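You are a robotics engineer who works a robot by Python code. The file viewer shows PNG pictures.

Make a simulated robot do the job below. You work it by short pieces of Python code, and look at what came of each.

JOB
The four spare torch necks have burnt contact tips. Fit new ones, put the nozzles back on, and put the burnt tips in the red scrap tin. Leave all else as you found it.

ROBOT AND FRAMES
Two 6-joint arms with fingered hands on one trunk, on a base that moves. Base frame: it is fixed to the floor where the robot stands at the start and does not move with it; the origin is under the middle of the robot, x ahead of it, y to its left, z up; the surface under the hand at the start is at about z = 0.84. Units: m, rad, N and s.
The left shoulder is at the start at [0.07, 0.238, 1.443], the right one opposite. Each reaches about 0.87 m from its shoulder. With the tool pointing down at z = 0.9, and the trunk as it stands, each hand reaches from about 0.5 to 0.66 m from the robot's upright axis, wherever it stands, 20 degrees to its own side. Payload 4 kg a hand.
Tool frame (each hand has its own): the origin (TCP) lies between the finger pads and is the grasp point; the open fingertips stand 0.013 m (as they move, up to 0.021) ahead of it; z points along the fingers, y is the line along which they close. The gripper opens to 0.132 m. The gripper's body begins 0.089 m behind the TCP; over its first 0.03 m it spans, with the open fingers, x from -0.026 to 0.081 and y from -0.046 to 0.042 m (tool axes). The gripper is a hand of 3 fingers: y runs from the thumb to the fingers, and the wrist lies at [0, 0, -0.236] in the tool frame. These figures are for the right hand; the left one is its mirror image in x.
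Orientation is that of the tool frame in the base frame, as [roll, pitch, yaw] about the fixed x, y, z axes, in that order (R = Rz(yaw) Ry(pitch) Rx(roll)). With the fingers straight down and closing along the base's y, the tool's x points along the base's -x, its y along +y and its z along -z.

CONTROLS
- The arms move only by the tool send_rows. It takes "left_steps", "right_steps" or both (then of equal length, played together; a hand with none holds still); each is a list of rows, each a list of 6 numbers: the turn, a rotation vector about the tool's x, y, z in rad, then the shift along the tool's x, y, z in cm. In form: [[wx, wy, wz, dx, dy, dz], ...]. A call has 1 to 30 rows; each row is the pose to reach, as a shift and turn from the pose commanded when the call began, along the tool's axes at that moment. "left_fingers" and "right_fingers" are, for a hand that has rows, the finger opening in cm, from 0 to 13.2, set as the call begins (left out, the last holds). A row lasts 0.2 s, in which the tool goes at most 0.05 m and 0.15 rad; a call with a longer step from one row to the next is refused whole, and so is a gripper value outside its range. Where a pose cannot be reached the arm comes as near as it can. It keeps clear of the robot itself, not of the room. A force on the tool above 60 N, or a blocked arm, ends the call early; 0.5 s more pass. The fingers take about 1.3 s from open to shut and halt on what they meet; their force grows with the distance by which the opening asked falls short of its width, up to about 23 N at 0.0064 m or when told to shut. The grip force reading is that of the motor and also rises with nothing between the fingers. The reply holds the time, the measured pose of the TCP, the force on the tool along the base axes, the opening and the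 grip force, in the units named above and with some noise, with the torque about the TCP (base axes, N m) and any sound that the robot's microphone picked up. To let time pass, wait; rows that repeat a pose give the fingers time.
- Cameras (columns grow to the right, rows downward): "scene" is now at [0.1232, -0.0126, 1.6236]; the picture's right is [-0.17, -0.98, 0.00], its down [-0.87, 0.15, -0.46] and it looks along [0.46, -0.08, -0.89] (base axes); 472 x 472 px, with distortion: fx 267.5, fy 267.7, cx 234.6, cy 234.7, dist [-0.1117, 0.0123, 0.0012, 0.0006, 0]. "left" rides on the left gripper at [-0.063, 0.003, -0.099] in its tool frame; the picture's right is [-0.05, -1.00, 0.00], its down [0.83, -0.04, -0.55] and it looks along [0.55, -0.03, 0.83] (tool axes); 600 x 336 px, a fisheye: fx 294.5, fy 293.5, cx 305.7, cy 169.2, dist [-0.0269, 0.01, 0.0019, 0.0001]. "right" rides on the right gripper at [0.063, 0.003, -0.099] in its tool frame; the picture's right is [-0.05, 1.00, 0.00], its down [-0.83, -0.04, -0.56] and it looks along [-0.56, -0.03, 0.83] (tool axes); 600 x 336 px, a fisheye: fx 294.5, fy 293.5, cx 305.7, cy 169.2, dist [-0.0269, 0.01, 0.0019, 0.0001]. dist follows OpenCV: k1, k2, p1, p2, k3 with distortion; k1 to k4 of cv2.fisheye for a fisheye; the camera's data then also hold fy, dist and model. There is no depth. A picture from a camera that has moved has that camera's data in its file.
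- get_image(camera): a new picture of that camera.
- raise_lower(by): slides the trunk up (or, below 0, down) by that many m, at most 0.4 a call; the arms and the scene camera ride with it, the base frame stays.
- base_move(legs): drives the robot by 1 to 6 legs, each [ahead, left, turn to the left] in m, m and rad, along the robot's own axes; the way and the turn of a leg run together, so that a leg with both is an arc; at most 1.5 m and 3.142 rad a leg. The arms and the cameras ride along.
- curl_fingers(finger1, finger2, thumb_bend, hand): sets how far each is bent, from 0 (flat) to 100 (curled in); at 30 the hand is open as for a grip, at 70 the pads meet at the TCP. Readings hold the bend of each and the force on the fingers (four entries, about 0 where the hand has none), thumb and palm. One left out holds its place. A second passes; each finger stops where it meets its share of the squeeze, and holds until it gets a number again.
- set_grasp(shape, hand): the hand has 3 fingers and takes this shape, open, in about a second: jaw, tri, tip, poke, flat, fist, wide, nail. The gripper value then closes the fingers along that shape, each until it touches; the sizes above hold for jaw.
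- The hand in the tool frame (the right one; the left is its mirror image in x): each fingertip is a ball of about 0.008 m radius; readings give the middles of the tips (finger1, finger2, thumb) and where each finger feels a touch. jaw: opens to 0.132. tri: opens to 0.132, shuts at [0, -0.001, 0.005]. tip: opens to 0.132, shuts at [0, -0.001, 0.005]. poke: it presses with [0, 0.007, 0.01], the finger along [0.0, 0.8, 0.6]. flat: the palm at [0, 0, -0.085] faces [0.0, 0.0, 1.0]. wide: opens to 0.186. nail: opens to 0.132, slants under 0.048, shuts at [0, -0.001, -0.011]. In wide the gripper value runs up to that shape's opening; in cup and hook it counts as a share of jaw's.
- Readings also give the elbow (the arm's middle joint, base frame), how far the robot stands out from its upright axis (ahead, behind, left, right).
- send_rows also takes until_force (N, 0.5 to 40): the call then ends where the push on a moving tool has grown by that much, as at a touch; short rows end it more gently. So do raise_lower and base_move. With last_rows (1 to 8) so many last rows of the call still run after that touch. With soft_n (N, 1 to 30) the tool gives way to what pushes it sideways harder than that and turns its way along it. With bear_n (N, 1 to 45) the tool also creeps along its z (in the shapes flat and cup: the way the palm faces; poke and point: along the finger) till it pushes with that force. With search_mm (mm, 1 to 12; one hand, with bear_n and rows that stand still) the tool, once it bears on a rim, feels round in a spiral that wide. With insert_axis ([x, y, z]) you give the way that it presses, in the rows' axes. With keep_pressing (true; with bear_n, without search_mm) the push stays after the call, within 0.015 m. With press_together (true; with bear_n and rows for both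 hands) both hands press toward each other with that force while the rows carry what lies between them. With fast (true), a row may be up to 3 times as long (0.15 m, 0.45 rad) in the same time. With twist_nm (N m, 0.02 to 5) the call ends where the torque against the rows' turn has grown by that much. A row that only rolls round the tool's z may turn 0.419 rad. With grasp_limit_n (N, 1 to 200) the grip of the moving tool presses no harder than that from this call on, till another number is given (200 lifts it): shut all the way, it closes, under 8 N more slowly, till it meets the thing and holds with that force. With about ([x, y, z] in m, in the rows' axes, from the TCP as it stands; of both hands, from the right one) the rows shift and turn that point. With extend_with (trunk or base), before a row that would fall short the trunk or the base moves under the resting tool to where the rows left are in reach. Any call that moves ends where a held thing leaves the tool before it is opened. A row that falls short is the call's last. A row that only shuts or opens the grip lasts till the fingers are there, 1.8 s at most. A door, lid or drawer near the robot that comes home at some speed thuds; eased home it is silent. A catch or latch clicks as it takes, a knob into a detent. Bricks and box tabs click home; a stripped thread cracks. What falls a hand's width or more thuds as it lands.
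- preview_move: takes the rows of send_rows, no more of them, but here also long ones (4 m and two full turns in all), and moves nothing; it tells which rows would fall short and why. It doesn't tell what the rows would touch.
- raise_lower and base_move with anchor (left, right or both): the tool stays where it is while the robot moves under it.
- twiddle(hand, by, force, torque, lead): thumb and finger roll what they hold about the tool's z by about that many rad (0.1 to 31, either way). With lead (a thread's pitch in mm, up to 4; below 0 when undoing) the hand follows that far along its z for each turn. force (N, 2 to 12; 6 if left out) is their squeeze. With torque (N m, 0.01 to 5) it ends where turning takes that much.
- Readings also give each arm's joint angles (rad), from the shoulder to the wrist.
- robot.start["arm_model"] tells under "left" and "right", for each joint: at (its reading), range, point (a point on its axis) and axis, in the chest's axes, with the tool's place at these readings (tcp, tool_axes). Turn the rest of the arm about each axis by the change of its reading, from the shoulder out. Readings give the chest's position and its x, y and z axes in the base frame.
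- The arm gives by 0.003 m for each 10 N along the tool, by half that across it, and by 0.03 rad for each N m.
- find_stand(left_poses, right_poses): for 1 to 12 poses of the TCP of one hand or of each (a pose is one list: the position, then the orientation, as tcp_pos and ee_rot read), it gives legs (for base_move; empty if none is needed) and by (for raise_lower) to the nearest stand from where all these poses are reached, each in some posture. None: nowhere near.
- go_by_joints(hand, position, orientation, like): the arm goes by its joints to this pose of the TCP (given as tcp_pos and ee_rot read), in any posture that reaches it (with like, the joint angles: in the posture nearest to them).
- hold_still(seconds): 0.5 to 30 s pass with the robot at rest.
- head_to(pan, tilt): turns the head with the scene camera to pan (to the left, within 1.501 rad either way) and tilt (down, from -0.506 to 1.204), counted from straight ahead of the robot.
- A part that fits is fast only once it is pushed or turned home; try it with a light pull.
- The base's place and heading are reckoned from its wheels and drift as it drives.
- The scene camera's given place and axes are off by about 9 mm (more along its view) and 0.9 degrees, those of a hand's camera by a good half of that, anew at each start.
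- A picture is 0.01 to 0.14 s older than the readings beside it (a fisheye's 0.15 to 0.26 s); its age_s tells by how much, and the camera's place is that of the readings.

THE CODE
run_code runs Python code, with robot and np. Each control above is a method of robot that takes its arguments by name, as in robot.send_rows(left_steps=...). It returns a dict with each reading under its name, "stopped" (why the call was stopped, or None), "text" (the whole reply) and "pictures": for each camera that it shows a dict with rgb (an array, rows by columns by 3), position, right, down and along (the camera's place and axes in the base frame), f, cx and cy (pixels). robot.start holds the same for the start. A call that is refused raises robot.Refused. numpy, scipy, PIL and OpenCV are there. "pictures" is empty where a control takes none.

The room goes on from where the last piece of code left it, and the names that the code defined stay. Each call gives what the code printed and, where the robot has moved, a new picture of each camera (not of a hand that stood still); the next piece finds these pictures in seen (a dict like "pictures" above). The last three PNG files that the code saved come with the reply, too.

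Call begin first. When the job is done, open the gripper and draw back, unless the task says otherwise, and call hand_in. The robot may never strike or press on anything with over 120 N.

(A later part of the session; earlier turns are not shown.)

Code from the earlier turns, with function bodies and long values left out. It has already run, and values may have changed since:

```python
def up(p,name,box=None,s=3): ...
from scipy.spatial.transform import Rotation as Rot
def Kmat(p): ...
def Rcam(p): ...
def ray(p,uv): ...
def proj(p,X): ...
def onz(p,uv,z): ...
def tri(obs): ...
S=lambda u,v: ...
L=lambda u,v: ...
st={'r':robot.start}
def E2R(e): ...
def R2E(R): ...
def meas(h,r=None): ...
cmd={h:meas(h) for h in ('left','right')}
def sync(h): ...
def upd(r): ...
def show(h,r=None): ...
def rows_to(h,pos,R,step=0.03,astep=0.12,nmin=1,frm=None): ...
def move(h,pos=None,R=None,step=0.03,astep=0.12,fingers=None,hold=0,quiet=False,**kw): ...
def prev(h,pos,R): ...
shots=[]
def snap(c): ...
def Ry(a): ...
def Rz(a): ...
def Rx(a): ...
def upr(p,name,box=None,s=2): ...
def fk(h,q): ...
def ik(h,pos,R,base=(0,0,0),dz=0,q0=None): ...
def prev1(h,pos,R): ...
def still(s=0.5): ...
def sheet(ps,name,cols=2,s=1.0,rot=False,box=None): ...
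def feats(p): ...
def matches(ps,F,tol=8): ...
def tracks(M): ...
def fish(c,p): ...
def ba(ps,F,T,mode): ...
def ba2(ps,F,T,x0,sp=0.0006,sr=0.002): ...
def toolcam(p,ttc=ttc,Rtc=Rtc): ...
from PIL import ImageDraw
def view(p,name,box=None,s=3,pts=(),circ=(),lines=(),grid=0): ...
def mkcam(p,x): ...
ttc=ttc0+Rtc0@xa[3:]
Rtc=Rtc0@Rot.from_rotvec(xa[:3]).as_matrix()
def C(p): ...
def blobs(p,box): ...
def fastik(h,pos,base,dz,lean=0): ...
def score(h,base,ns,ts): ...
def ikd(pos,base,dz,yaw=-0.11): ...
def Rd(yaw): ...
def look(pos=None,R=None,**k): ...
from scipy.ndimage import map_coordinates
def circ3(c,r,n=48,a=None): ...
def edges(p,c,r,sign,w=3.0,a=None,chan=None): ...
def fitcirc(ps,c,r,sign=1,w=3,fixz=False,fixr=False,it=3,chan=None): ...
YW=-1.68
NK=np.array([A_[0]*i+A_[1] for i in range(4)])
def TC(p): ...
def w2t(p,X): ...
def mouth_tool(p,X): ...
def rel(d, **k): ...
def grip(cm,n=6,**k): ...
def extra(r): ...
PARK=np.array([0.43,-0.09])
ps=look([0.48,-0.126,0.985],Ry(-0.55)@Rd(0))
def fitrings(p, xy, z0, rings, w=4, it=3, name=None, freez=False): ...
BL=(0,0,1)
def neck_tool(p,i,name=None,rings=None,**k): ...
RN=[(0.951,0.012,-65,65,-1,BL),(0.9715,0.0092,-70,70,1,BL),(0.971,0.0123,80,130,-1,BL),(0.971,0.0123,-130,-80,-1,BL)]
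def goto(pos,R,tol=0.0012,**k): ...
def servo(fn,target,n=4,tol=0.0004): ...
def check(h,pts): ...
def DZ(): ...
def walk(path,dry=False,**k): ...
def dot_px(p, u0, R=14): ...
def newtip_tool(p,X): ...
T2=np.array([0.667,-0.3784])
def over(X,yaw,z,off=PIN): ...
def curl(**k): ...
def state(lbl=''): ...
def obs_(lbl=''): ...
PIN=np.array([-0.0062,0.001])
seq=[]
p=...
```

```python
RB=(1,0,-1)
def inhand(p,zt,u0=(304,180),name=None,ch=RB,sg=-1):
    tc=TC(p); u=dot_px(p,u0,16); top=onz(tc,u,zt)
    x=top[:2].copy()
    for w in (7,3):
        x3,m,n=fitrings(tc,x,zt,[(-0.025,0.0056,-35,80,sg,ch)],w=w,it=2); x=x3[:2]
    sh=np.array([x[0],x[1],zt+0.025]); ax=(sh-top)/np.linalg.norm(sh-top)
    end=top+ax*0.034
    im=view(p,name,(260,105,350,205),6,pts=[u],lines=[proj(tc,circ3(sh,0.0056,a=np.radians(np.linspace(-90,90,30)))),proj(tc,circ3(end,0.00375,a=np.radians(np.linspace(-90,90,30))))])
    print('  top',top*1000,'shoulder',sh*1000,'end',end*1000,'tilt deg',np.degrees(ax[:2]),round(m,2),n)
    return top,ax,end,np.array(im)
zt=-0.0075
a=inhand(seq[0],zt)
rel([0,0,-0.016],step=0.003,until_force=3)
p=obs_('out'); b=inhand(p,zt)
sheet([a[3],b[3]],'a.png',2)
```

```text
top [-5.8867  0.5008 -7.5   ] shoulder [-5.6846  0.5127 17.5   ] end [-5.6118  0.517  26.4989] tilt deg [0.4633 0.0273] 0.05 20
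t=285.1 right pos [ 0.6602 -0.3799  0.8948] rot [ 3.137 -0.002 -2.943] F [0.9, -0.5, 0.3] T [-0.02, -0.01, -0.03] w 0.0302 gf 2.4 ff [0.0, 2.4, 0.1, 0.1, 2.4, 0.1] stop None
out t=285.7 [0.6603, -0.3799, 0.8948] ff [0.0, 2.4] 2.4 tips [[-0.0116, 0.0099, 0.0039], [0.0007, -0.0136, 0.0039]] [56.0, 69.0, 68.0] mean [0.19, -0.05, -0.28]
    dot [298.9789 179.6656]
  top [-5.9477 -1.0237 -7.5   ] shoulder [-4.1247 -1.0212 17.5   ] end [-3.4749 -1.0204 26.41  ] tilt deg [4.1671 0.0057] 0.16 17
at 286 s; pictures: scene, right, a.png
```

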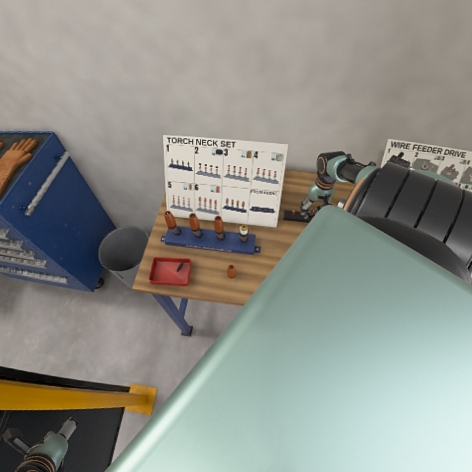

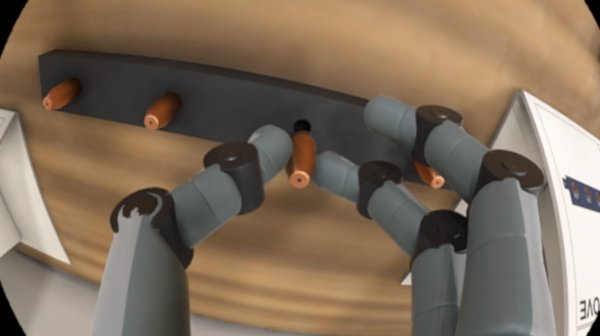

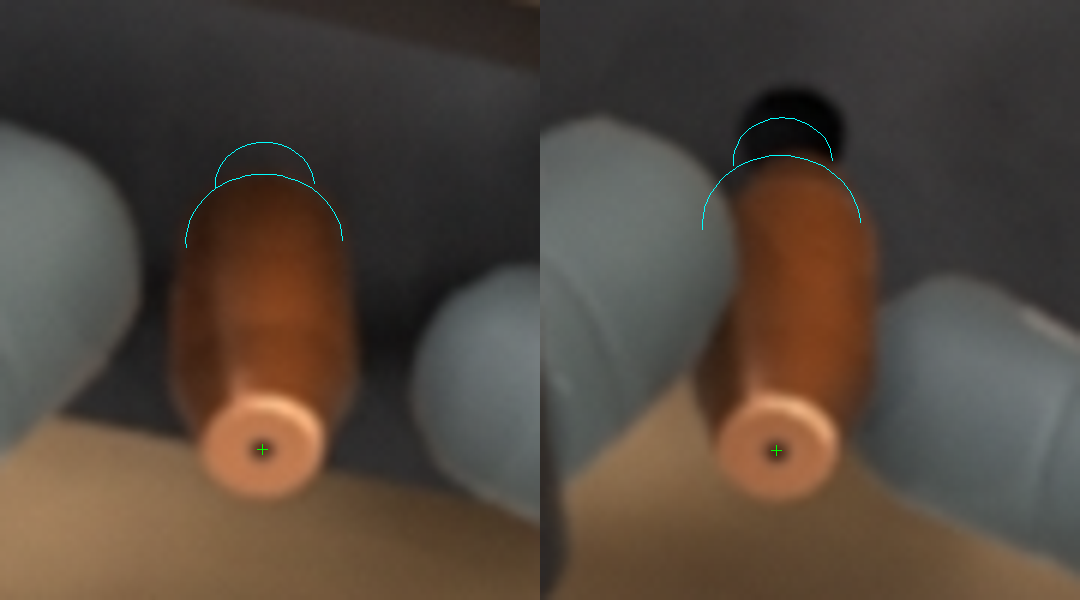

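```python
def tipmodel(tc,top,ax):
    e1=np.cross([0,1,0],ax); e1/=np.linalg.norm(e1); e2=np.cross(ax,e1)
    def pt(s,r,a): return top+ax*s+r*(np.cos(a)*e1+np.sin(a)*e2)
    pts=[];inn=[]
    def add(s,r,deg): pts.append(pt(s,r,np.radians(deg))); inn.append(pt(s-0.0003,r*0.8,np.radians(deg)))
    for s in np.arange(0.009,0.0245,0.0015): add(s,0.0056,86)
    for s in (0.008,0.009): add(s,0.0056,-86)
    for d in np.arange(48,86,8): add(0.025,0.0056,d)
    for d in np.arange(-24,33,8): add(0.0335,0.0036,d)
    return proj(tc,np.array(pts)),proj(tc,np.array(inn))
def inhand(p,zt,u0=(304,180),t0=None):
    tc=TC(p); u=dot_px(p,u0,16); top=onz(tc,u,zt)
    a=p['rgb'].astype(float); g=a[...,0]-a[...,2]
    AX=lambda t:np.array([t[0],t[1],1])/np.sqrt(1+t[0]**2+t[1]**2)
    def sc(t):
        P1,P2=tipmodel(tc,top,AX(t)); n=P1-P2; n/=np.linalg.norm(n,axis=1)[:,None]
        f=lambda d:map_coordinates(g,[P1[:,1]+d*n[:,1],P1[:,0]+d*n[:,0]],order=1)
        return np.sum(np.sqrt(np.clip(f(-1)-f(1),0,None)+1))
    G=[(sc((a_,b_)),a_,b_) for a_ in np.arange(-0.2,0.201,0.01) for b_ in np.arange(-0.2,0.201,0.01)]
    t=np.array(max(G)[1:])
    from scipy.optimize import minimize
    t=minimize(lambda t:-sc(t),t,method='Nelder-Mead',options=dict(initial_simplex=[t,t+[.005,0],t+[0,.005]])).x
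    ax=AX(t); end=top+ax*0.034
    im=view(p,None,(260,105,350,205),6,pts=[u]); d=ImageDraw.Draw(im)
    for q in tipmodel(tc,top,ax)[0]:
        x,y=(q[0]+.5-260)*6,(q[1]+.5-105)*6; d.ellipse([x-1,y-1,x+1,y+1],fill=(0,255,255))
    print('  top',top*1000,'end',end*1000,'tilt deg',np.degrees(ax[:2]))
    return top,ax,end,np.array(im)
b=inhand(p,zt)
p=look(cmd['right'][0]+[0.002,-0.012,0]); b2=inhand(p,zt)
sheet([b[3],b2[3]],'a.png',2)
```

```text
top [-5.9477 -1.0237 -7.5   ] end [-6.1263  0.3652 26.4711] tilt deg [-0.3009  2.3406]
  top [-5.9636 -1.0127 -7.5   ] end [-6.595   0.3583 26.4665] tilt deg [-1.0639  2.3104]
at 287 s; pictures: scene, right, a.png
```

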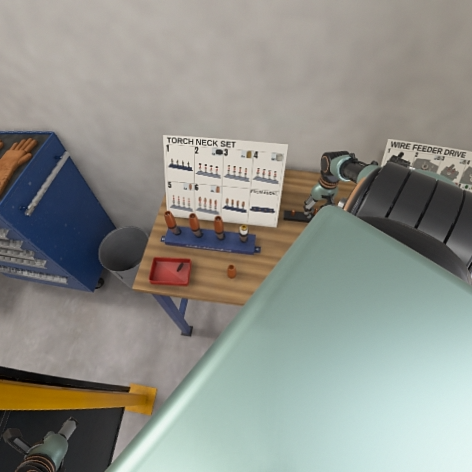

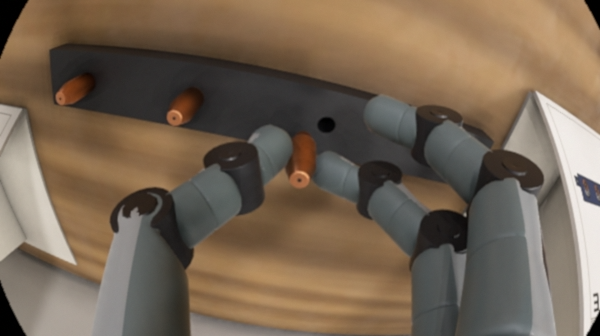

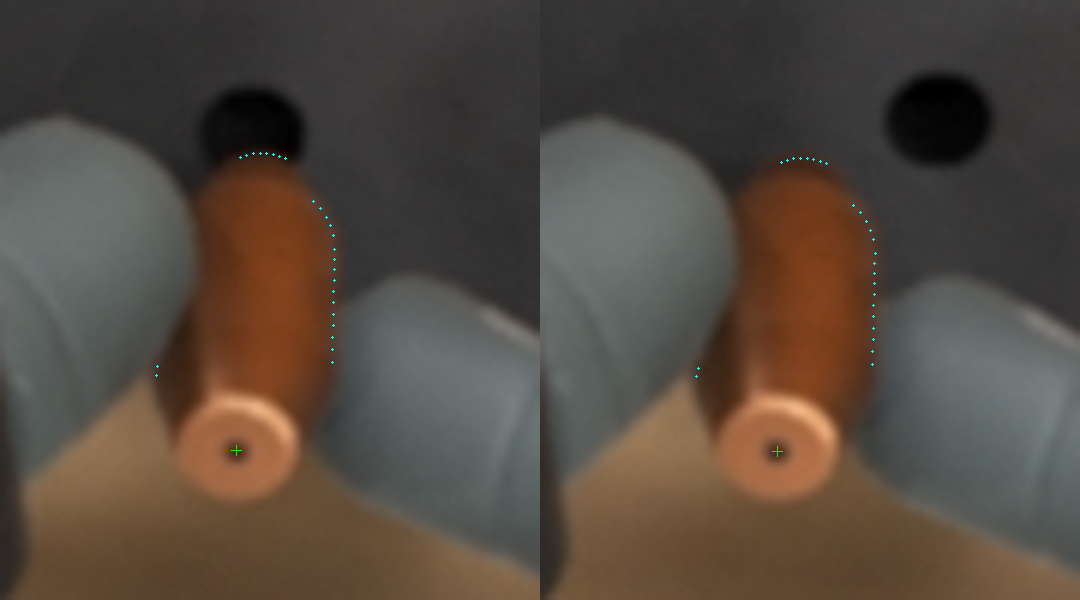

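```python
END=(b[2]*2+b2[2])/3; AXT=(b[1]*2+b2[1])/3; AXT/=np.linalg.norm(AXT); U0=dot_px(p,(300,180))
def level(p,yaw):
    t,R=p['tool']; Q=Rd(yaw).T@R; Rc=Q@Rtc
    return {**p,'position':Q@ttc,'right':Rc[:,0],'down':Rc[:,1],'along':Rc[:,2]},Q
def corr(ax):
    w=np.cross(ax,[0,0,1.]); return Rot.from_rotvec(w/np.linalg.norm(w)*np.arcsin(np.linalg.norm(w))).as_matrix()
RN2=[(0.951,0.012,-50,65,-1,BL),(0.9715,0.0092,-40,70,1,BL),(0.971,0.0123,80,105,-1,BL)]
def neck_level(p,i,yaw=YW,rings=RN2,name=None):
    lc,Q=level(p,yaw); g=Rd(yaw).T@(np.array([*NK[i][:2],0.965])-p['tool'][0])
    x,m,n=fitrings(lc,g[:2],g[2]+0.965,rings,name=name,w=5); return x,m,n,Q
rel([0,0,-0.022],step=0.01,quiet=True)
BACK=[([0.60,-0.38,0.92],0.2),([0.57,-0.30,0.925],0.2),([0.555,-0.25,0.95],-1.2),([0.545,-0.20,1.0],YW),([0.535,-0.16,1.025],YW)]
ok=walk(BACK,step=0.015,astep=0.1)
p=look(); print(dot_px(p,U0),U0); state()
R=Rd(YW)@corr(AXT)
goto(np.array([*NK[0][:2],0.978+0.012])-R@END,R,step=0.01)
p=look(); print(dot_px(p,U0)); x,m,n,Q=neck_level(p,0,name='a.png'); print(x,m,n,Q@END); state()
```

```text
t=297.2 right pos [ 0.5348 -0.1607  1.0232] rot [-3.14   0.001  1.459] F [-0.4, -0.7, -0.3] T [0.03, -0.08, 0.04] w 0.0302 gf 2.3 ff [0.0, 2.5, 0.0, 0.0, 2.4, 0.1] stop None
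[298.7133 179.9901] [299.0126 179.7001]
 t=297.8 [0.5348, -0.1608, 1.0232] ff [0.0, 2.3] 2.4 tips [[-0.0116, 0.0099, 0.0039], [0.0007, -0.0136, 0.0039]] [56.0, 69.0, 68.0] mean [-0.19, -0.11, -0.3]
[298.7181 180.0408]
[-0.0066 -0.0004  0.    ] 0.12533872414753622 44 [-0.0062 -0.0009  0.0265]
 t=302.0 [0.5328, -0.1196, 1.0177] ff [0.1, 2.5] 2.4 tips [[-0.0116, 0.0099, 0.0039], [0.0007, -0.0136, 0.0039]] [56.0, 69.0, 68.0] mean [0.04, 0.05, -0.31]
at 302 s; pictures: scene, right, a.png
```

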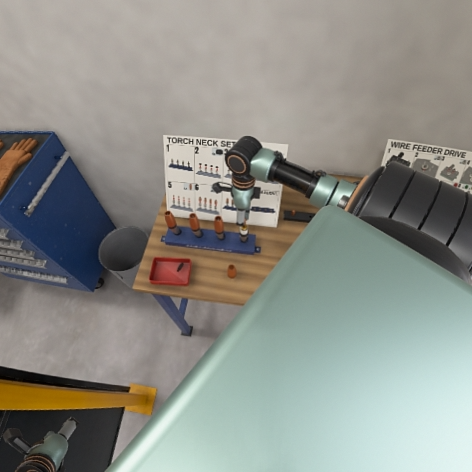

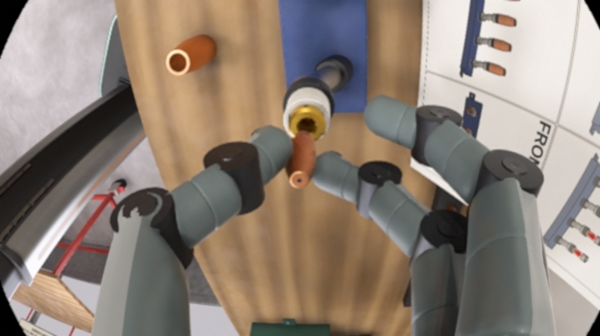

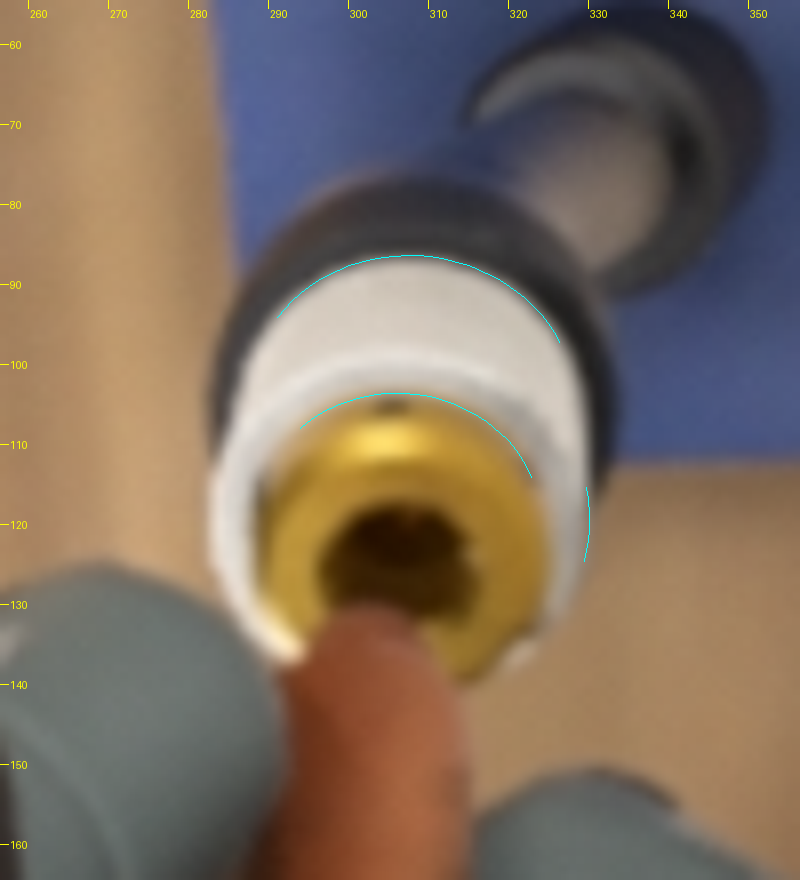

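```python
def wmove(d,**k): return move('right',cmd['right'][0]+np.array(d,float),quiet=True,**k)
def align(i,n=4,tol=0.0004,pt=None):
    for k in range(n+1):
        p=look(); x,m,nn,Q=neck_level(p,i); e=Q@(END if pt is None else pt); d=x[:2]-e[:2]
        print('  align',np.round(d*1000,2),'end z',round(p['tool'][0][2]-e[2],4),round(m,2),nn)
        if np.hypot(*d)<tol or k==n: break
        assert np.hypot(*d)<0.005
        wmove(Rd(YW)@np.r_[d*0.8,0])
    return p,d,p['tool'][0][2]-e[2]
wmove([0,0,-0.0095],step=0.003)
p,d,ze=align(0); seq=[p]
if np.hypot(*d)<0.0007:
    for k in range(2):
        r=wmove([0,0,-0.0035],step=0.001,until_force=2.5); print(r['stopped'])
        p,d,ze=align(0,n=0); seq.append(p); state(); print(dot_px(p,U0))
        if r['stopped'] or np.linalg.norm(dot_px(p,U0)-U0)>3: break
sheet([np.array(view(q,None,(255,80,355,205),5)) for q in seq],'a.png',3)
```

```text
align [ 0.21 -0.  ] end z 0.9804 0.15 44
None
  align [-0.33  0.09] end z 0.9784 0.1 44
 t=305.6 [0.5328, -0.1188, 1.0049] ff [0.0, 2.4] 2.4 tips [[-0.0116, 0.0099, 0.0039], [0.0007, -0.0136, 0.0039]] [56.0, 69.0, 68.0] mean [0.03, -0.05, -0.18]
[298.7263 180.0429]
None
  align [0.92 0.2 ] end z 0.9741 0.17 44
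 t=307.1 [0.533, -0.1197, 1.0006] ff [0.0, 2.5] 2.3 tips [[-0.0116, 0.0099, 0.0039], [0.0007, -0.0136, 0.0039]] [56.0, 69.0, 68.0] mean [0.08, 0.13, -0.44]
[298.0003 180.717 ]
at 307 s; pictures: scene, right, a.png
```

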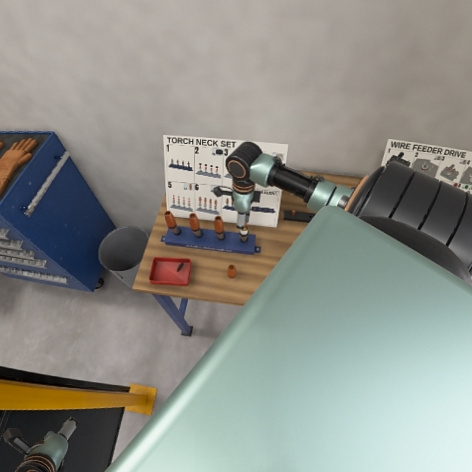

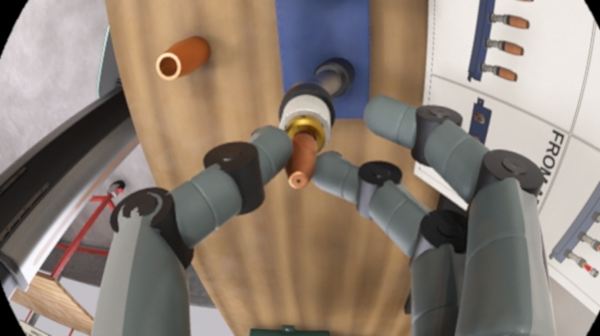

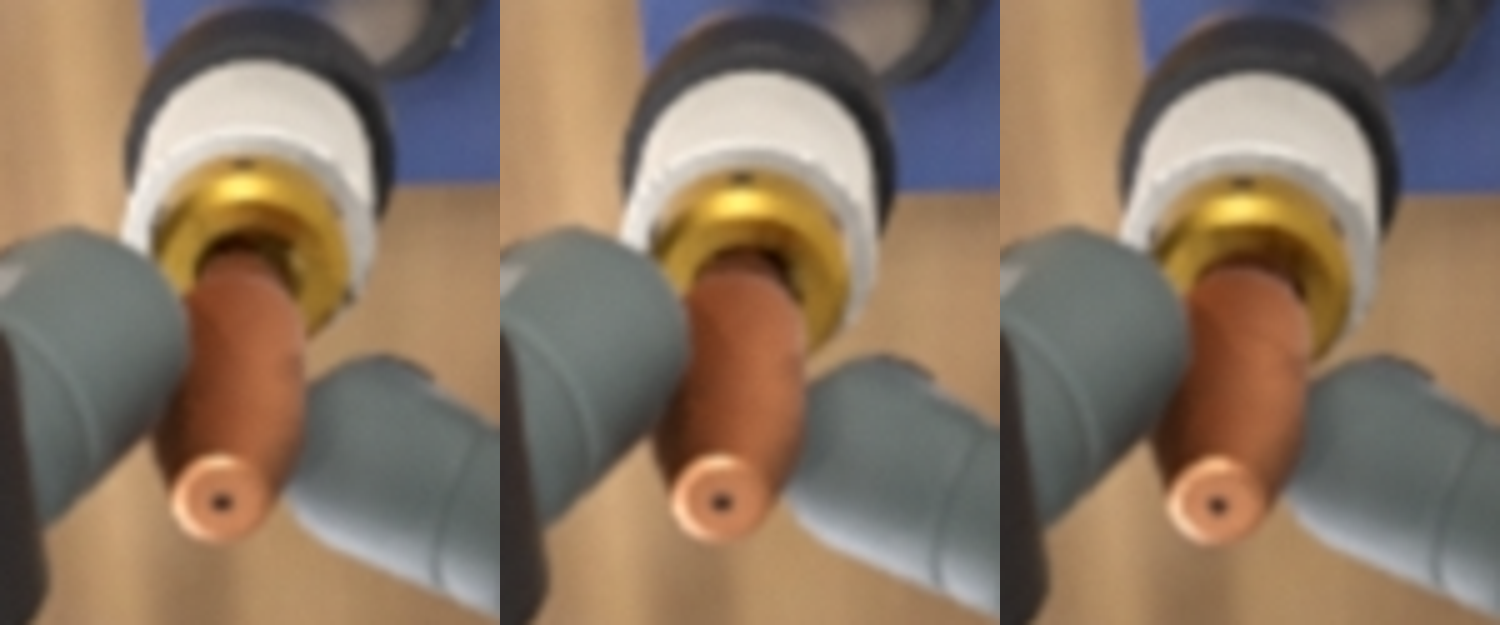

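```python
seq=[]
for k in range(4):
    r=wmove([0,0,-0.002],step=0.001,until_force=2.5,hold=3); extra(r)
    p,d,ze=align(0,n=0); seq.append(p); state(); print(dot_px(p,U0))
    if r['stopped'] or st['r']['right_mean force'][2]>0.7: break
sheet([np.array(view(q,None,(255,80,355,205),4)) for q in seq],'a.png',4)
```

```text
> right_mean force: [0.05, -0.14, -0.4]
  > right_touch: [-, [-0.0089, 0.0037, 0.0049], [-0.0041, -0.0062, 0.0039]]
  align [0.26 0.12] end z 0.9717 0.13 44
 t=309.3 [0.5329, -0.1205, 0.9982] ff [0.1, 2.6] 2.3 tips [[-0.0116, 0.0099, 0.0039], [0.0007, -0.0136, 0.0039]] [56.0, 69.0, 68.0] mean [0.55, -0.3, -0.08]
[298.1877 180.4044]
  > right_mean force: [0.14, 0.06, -0.05]
  > right_touch: [-, [-0.0083, 0.0055, 0.0059], [-0.0038, -0.0061, 0.0042]]
  align [0.64 0.56] end z 0.9702 0.18 44
 t=311.3 [0.5304, -0.1196, 0.9967] ff [0.0, 2.8] 2.2 tips [[-0.0116, 0.0099, 0.0039], [0.0007, -0.0136, 0.0039]] [56.0, 69.0, 68.0] mean [0.61, -0.24, -0.03]
[297.8605 180.8106]
  > right_mean force: [1.27, 0.85, 2.12]
  > right_touch: [-, [-0.0085, 0.0048, 0.0045], [-0.0037, -0.0057, 0.0038]]
  align [0.83 0.76] end z 0.9687 0.17 44
 t=313.3 [0.5337, -0.1186, 0.9952] ff [0.0, 3.2] 2.3 tips [[-0.0116, 0.0099, 0.0039], [0.0007, -0.0136, 0.0039]] [56.0, 69.0, 68.0] mean [1.28, 0.56, 2.25]
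[299.1952 181.3632]
at 313 s; pictures: scene, right, a.png
```

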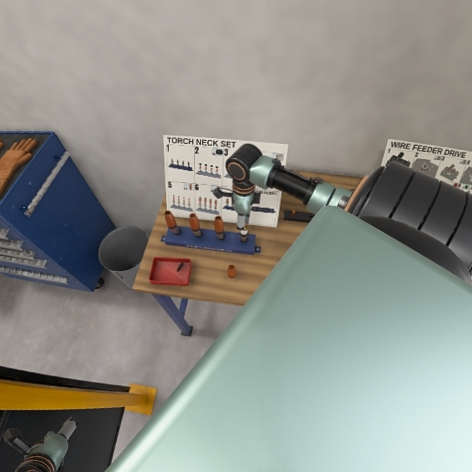

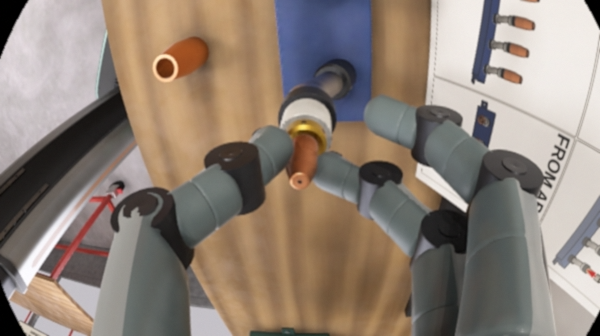

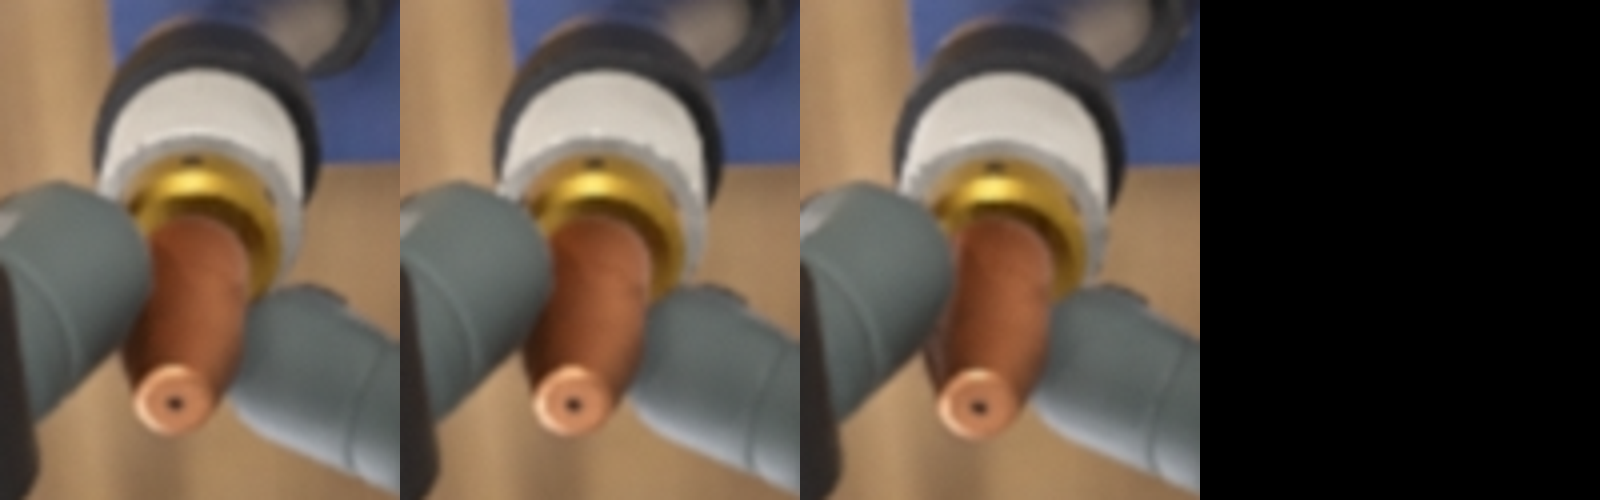

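```python
wmove([0,0,0.0008])
r=curl(finger2=61,thumb_bend=62)
p=look(); seq=[p]
wmove([0,0,0.03],step=0.008)
goto(np.array([*NK[0][:2],1.025]),Rd(YW))
def tipcheck(p,i):
    x,m,n,Q=neck_level(p,i,rings=RN); lc,_=level(p,YW); zt=p['tool'][0][2]-1.003
    u=dot_px(p,proj(lc,[x[0],x[1],zt]),10); top=onz(lc,u,zt); print('  tip top off axis (mm)',(top[:2]-x[:2])*1000,round(m,2)); return (top[:2]-x[:2])
p=look(); seq.append(p); tipcheck(p,0)
sheet([np.array(view(q,None,(255,55,355,205),5)) for q in seq],'a.png',2)
```

```text
t=315.1 right pos [ 0.5337 -0.1183  0.995 ] rot [-3.097 -0.001  1.461] F [-0.4, 1.0, 0.1] T [-0.01, 0.01, 0.01] w 0.0383 gf 0.1 ff [0.0, 0.0, 0.0, 0.1, 0.0, 0.0] stop None
  tips [[0.0131, 0.0316, 0.005], [-0.0123, 0.0161, 0.0043], [0.0001, -0.0218, 0.0047]] [56.0, 65.0, 63.0]
  > right_mean force: [0.06, -0.09, 0.18]
  tip top off axis (mm) [-0.6032 -0.0737] 0.11
at 320 s; pictures: scene, right, a.png
```

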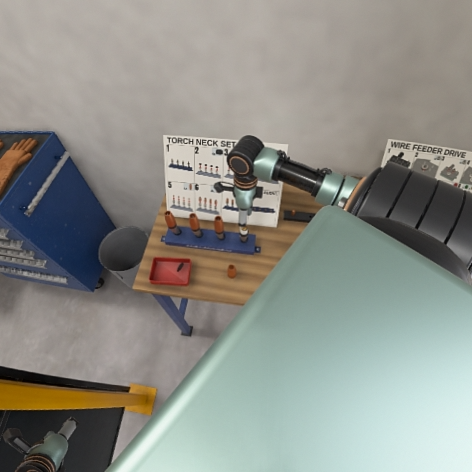

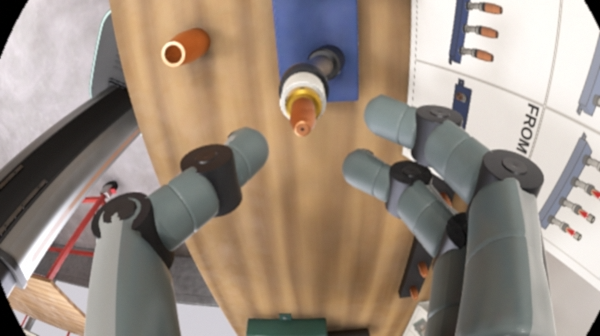

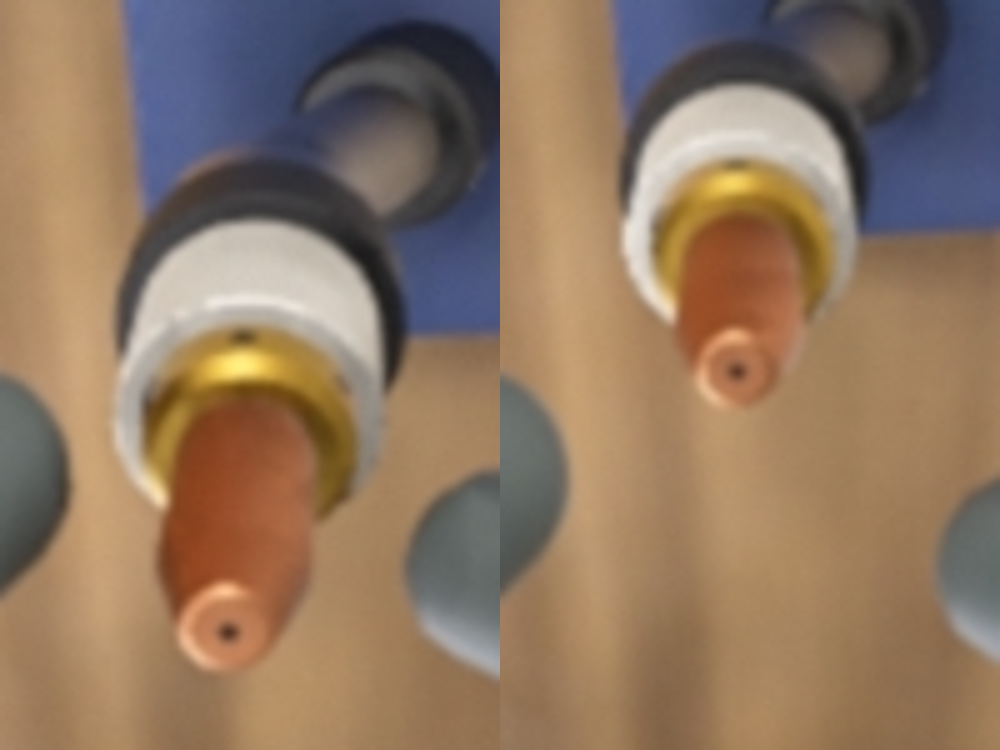

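```python
r=curl(finger1=56,finger2=56,thumb_bend=64)
th=np.array(st['r']['right_fingertips'][2]); print(th)
goto(*over(NK[0],YW,1.021,off=[0,-0.0185]))
for k in range(8):
    r=wmove([0,0,-0.0015],step=0.0015,hold=3,until_force=5); print(r['right_tcp_pos'],r.get('right_mean force'),r.get('right_touch'),r['stopped'],[l for l in r['text'].split('\n') if 'heard' in l])
    f=r.get('right_mean force',r['right_ft_force'])
    if f[2]>7 or r['stopped']: break
p=look(); up(p,'b.png',(200,50,400,200),4)
wmove([0,0,0.025],step=0.01)
move('right',[0.49,-0.126,1.05],Rd(0.0),fingers=7)
ps2=look([0.48,-0.126,0.985],Ry(-0.55)@Rd(0))
sheet([np.array(view(q,None,(270,100,350,250),6,grid=10)) for q in (ps,ps2)],'a.png',2)
```

```text
t=321.0 right pos [ 0.5319 -0.1246  1.0257] rot [-3.137  0.001  1.46 ] F [0.3, 0.1, 0.2] T [-0.03, 0.01, -0.03] w 0.0365 gf 0.0 ff [0.0, 0.0, 0.0, 0.1, 0.1, 0.0] stop None
  tips [[0.0131, 0.0316, 0.005], [-0.0118, 0.0292, 0.0055], [-0.0004, -0.0188, 0.004]] [56.0, 57.0, 64.0]
  > right_mean force: [-0.37, 0.1, 0.1]
[-0.0004 -0.0188  0.004 ]
[0.5497, -0.1282, 1.0172] [0.18, 0.23, -0.42] None None []
[0.5488, -0.1294, 1.0179] [0.07, 0.21, 1.53] [None, None, [-0.0002, -0.0205, 0.0142]] None []
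[0.5484, -0.1294, 1.0181] [-0.56, -0.08, 3.81] [None, None, [0.0007, -0.0205, 0.0149]] None []
[0.5491, -0.128, 1.0174] [0.09, 0.38, 7.34] [None, None, [0.0005, -0.0213, 0.0139]] None []
t=334.4 right pos [ 0.4894 -0.1272  1.0489] rot [ 3.141 -0.004  3.14 ] F [-0.2, 0.0, 0.1] T [0.0, 0.01, 0.01] w 0.0691 gf 0.0 ff [0.0, 0.0, 0.0, 0.1, 0.0, 0.0] stop None
at 337 s; pictures: scene, right, b.png, a.png
```

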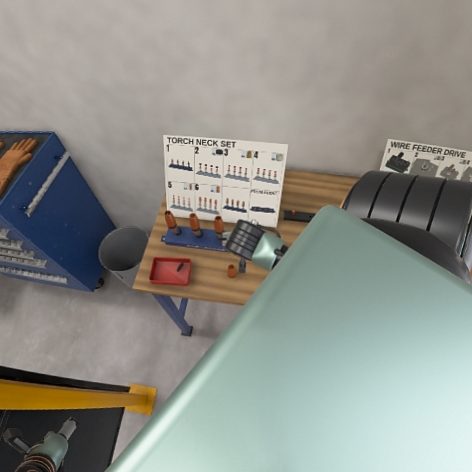

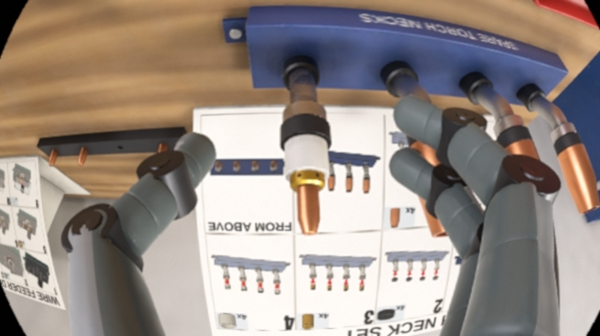

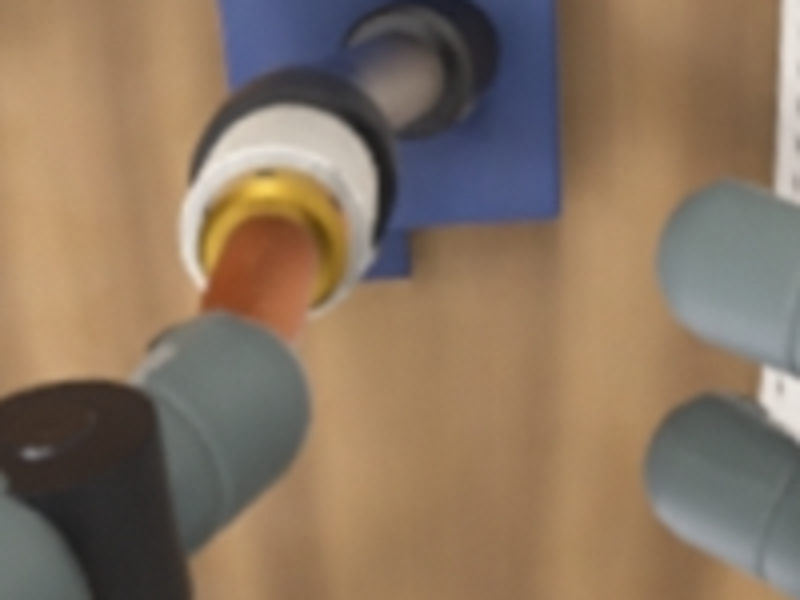

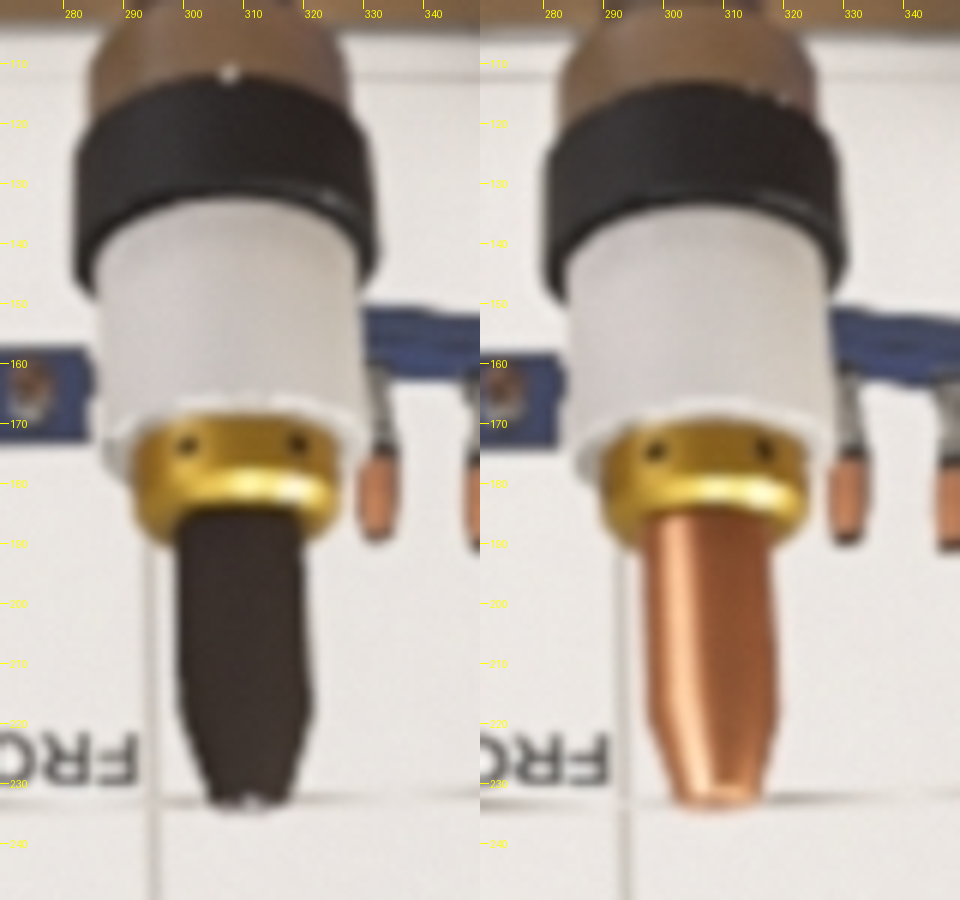

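```python
move('right',[0.46,-0.11,1.03],Rd(0.0),quiet=True)
move('right',[*PARK,1.0],Rd(YW),quiet=True)
r=upd(robot.set_grasp(shape='jaw',hand='right'))
r=grip(4.6,6,grasp_limit_n=200)
NOZ=np.array([0.4296,-0.089,0.8955])
def pick_nozzle(X,zg):
    goto(np.array([X[0],X[1],X[2]+0.022]),Rd(YW))
    p=servo(lambda p:mouth_tool(p,X)[0],[0,0.001],n=2,tol=0.0006)
    rel([0,0,meas('right')[0][2]-zg],step=0.008,until_force=4)
    p=servo(lambda p:mouth_tool(p,X)[0],[0,0.001],n=2,tol=0.0008)
    r=grip(0,8); extra(r)
    p=look(); print(mouth_tool(p,X)); return p
p=pick_nozzle(NOZ,0.866); pg=p
rel([0,0,-0.03],step=0.008)
p=look()
def nozzle_inhand(p,name=None):
    tc=TC(p); c,r_,m=fitcirc([tc],[0,0.002,-0.0297],0.0081,fixz=True,w=7); print('  mouth',c*1000,round(r_*1000,2),round(m,2))
    x,m,n=fitrings(tc,[0,0],c[2],[(-0.057,0.0142,-62,55,-1,RB)],w=6,name=name); base=np.array([x[0],x[1],c[2]+0.057])
    ax=(base-c)/np.linalg.norm(base-c); print('  base',base*1000,round(m,2),n,'tilt',np.degrees(ax[:2])); return c,ax,base
up(p,'b.png',(220,60,400,250),5)
```

```text
t=346.2 right pos [ 0.4302 -0.0915  0.9985] rot [-3.136 -0.003  1.465] F [0.2, -0.2, 0.4] T [0.0, -0.03, -0.01] w 0.045 gf 0.1 ff [0.0, 0.1, 0.0, 0.0, 0.1, 0.0] stop None
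  tips [[0.0122, 0.0306, 0.005], [-0.0115, 0.0306, 0.0055], [-0.0009, -0.0317, 0.0036]] [56.0, 56.0, 57.0]
Traceback (most recent call last):
  File "code60", line 9, in <lambda>
    p=servo(lambda p:mouth_tool(p,X)[0],[0,0.001],n=2,tol=0.0006)
                     ~~~~~~~~~~^^^^^
  File "code28", line 7, in mouth_tool
    g=w2t(p,X); c,r_,m=fitcirc([TC(p)],g,0.008,fixz=True,w=4); return c,r_,m
                       ~~~~~~~^^^^^^^^^^^^^^^^^^^^^^^^^^^^^^^
  File "code26", line 28, in fitcirc
    s=least_squares(f,np.r_[c,r],loss='cauchy',f_scale=0.2,x_scale=0.001)
  File "code26", line 26, in f
    o=[np.linalg.norm((o+d*((z-o[2])/d[:,2])[:,None])[:,:2]-x[:2],axis=1)-rr for o,d in rays]
                                     ~^^^^^
IndexError: too many indices for array: array is 1-dimensional, but 2 were indexed
at 350 s; pictures: scene, right
```

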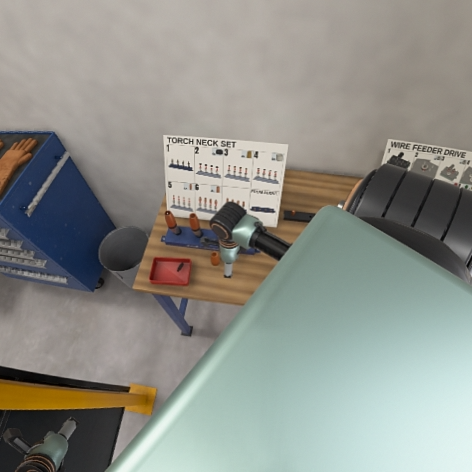

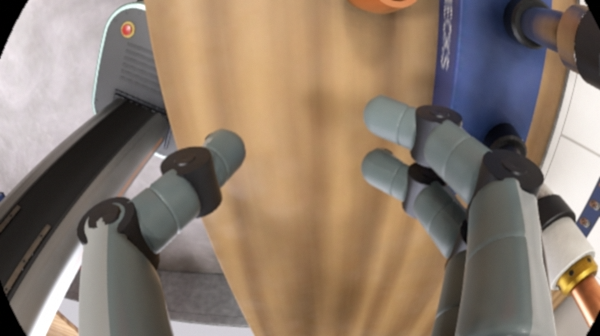

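```python
show('right'); print(cmd['right'][0]); r=still(0.5); print(r['text'])
ps_=snap('scene'); up(ps_,'a.png',(150,190,290,310),8)
sheet([s for s in shots if s['cam']=='right'][-4:],'b.png',2,1.2)
```

```text
t=350.2 right pos [ 0.4285 -0.0876  0.9187] rot [3.137 0.005 1.465] F [-0.1, 0.5, -0.8] T [-0.04, -0.01, 0.03] w 0.0451 gf 0.1 ff [0.0, 0.0, 0.0, 0.0, 0.0, 0.0] stop None
[ 0.4296 -0.089   0.9175]
time: 350.7
left_tcp_pos: [-0.0396, 0.2598, 1.0211]
left_ee_rot: [3.141, 0.449, -2.213]
left_ft_force: [-0.3, -0.8, 0.5]
left_mean force: [0.02, 0.33, 0.19]
left_ft_torque: [0.0, 0.02, 0.01]
left_gripper_width: 0.0194
left_grip_force: 0.0
left_shape: jaw
left_bend: [64.0, 64.0, 64.0]
left_finger forces: [0.0, 0.1, 0.1, 0.0, 0.1, 0.0]
left_fingertips: [[-0.0124, 0.0168, 0.0052], [0.0119, 0.0176, 0.0044], [-0.0004, -0.0188, 0.0041]]
left_joint angles: [-0.538, 0.098, 0.0, 2.311, 0.056, -1.321, 1.639]
left_elbow: [-0.3047, -0.0618, 1.2025]
right_tcp_pos: [0.4285, -0.0877, 0.9187]
right_ee_rot: [3.137, 0.005, 1.465]
right_ft_force: [0.1, 0.0, -0.2]
right_mean force: [0.12, -0.24, -0.08]
right_ft_torque: [0.02, -0.01, 0.01]
right_gripper_width: 0.0451
right_grip_force: 0.1
right_shape: jaw
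right_bend: [56.0, 56.0, 57.0]
right_finger forces: [0.0, 0.1, 0.1, 0.1, 0.1, 0.0]
right_fingertips: [[0.0122, 0.0306, 0.005], [-0.0115, 0.0306, 0.0055], [-0.0009, -0.0317, 0.0036]]
right_joint angles: [-0.204, 0.333, 0.0, 1.775, 0.319, -1.562, 1.1]
right_elbow: [0.2438, -0.3469, 1.1871]
trunk travel left (down, up): [-0.935, 0.005]
robot x, y, heading: [-0.0476, -0.1697, 0.924]
stands out: [0.436, 0.268, 0.32, 0.404]
chest position: [-0.049, -0.1701, 1.4898]
chest axes: [[0.5997, 0.8002, -0.0008], [-0.8002, 0.5997, 0.0003], [0.0007, 0.0005, 1.0]]
head pan, tilt: [-0.901, 1.002]
at 351 s; pictures: scene, a.png, b.png
```

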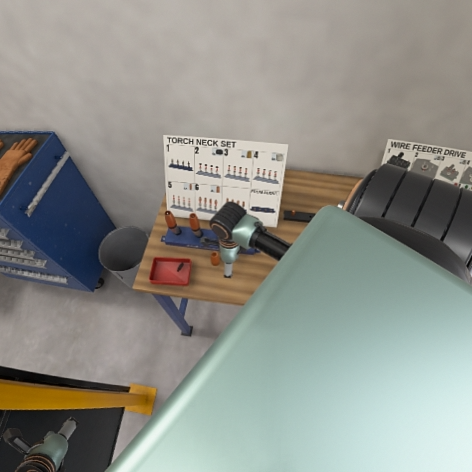

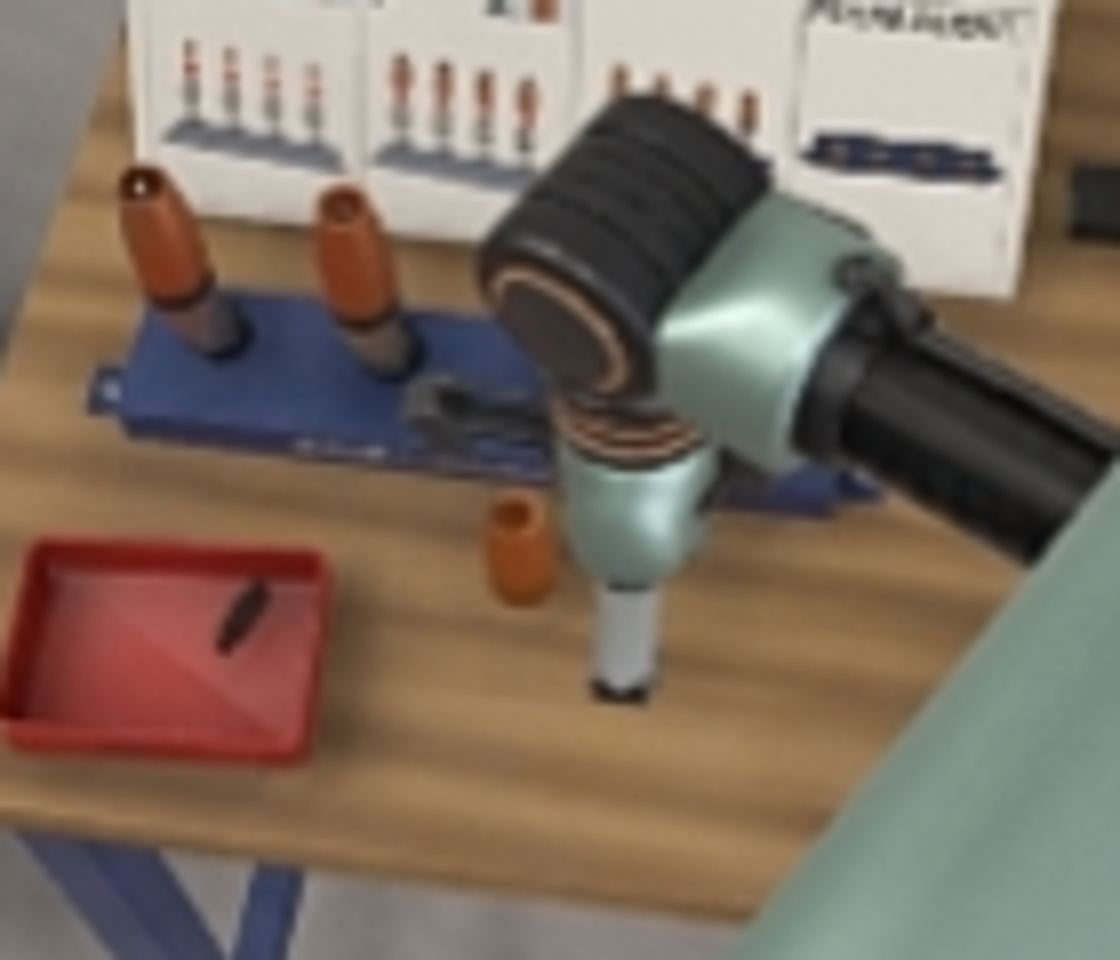

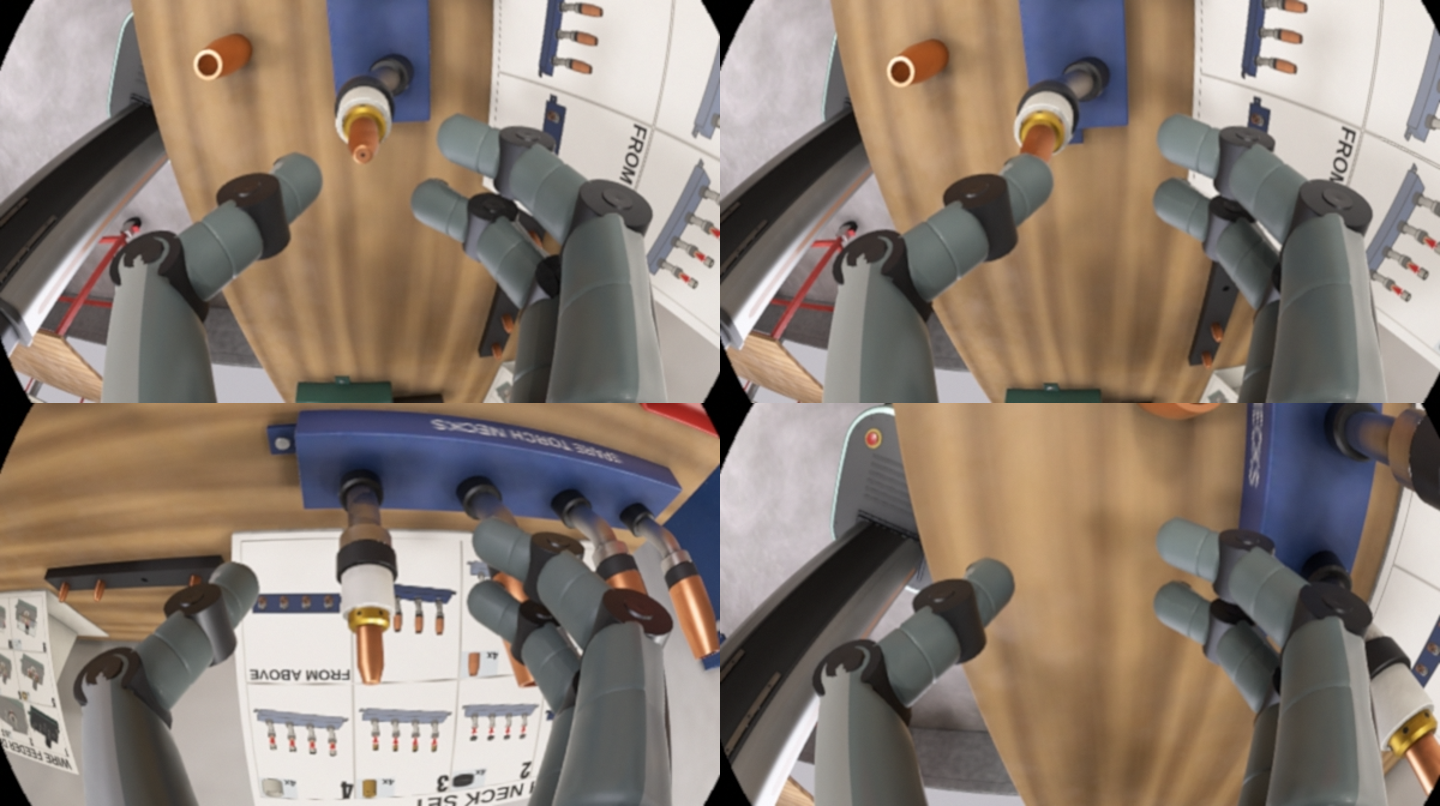

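```python
move('right',[0.42,-0.08,0.96],Rd(YW),quiet=True)
move('right',[0.42,-0.05,0.96],Rd(-0.11),quiet=True)
p=look([0.44,-0.035,0.94],Rd(-0.11))
view(p,'a.png',None,2,grid=50,pts=[proj(p,[0.465,-0.03,0.8955])])
```

```text
at 356 s; pictures: scene, right, a.png
```

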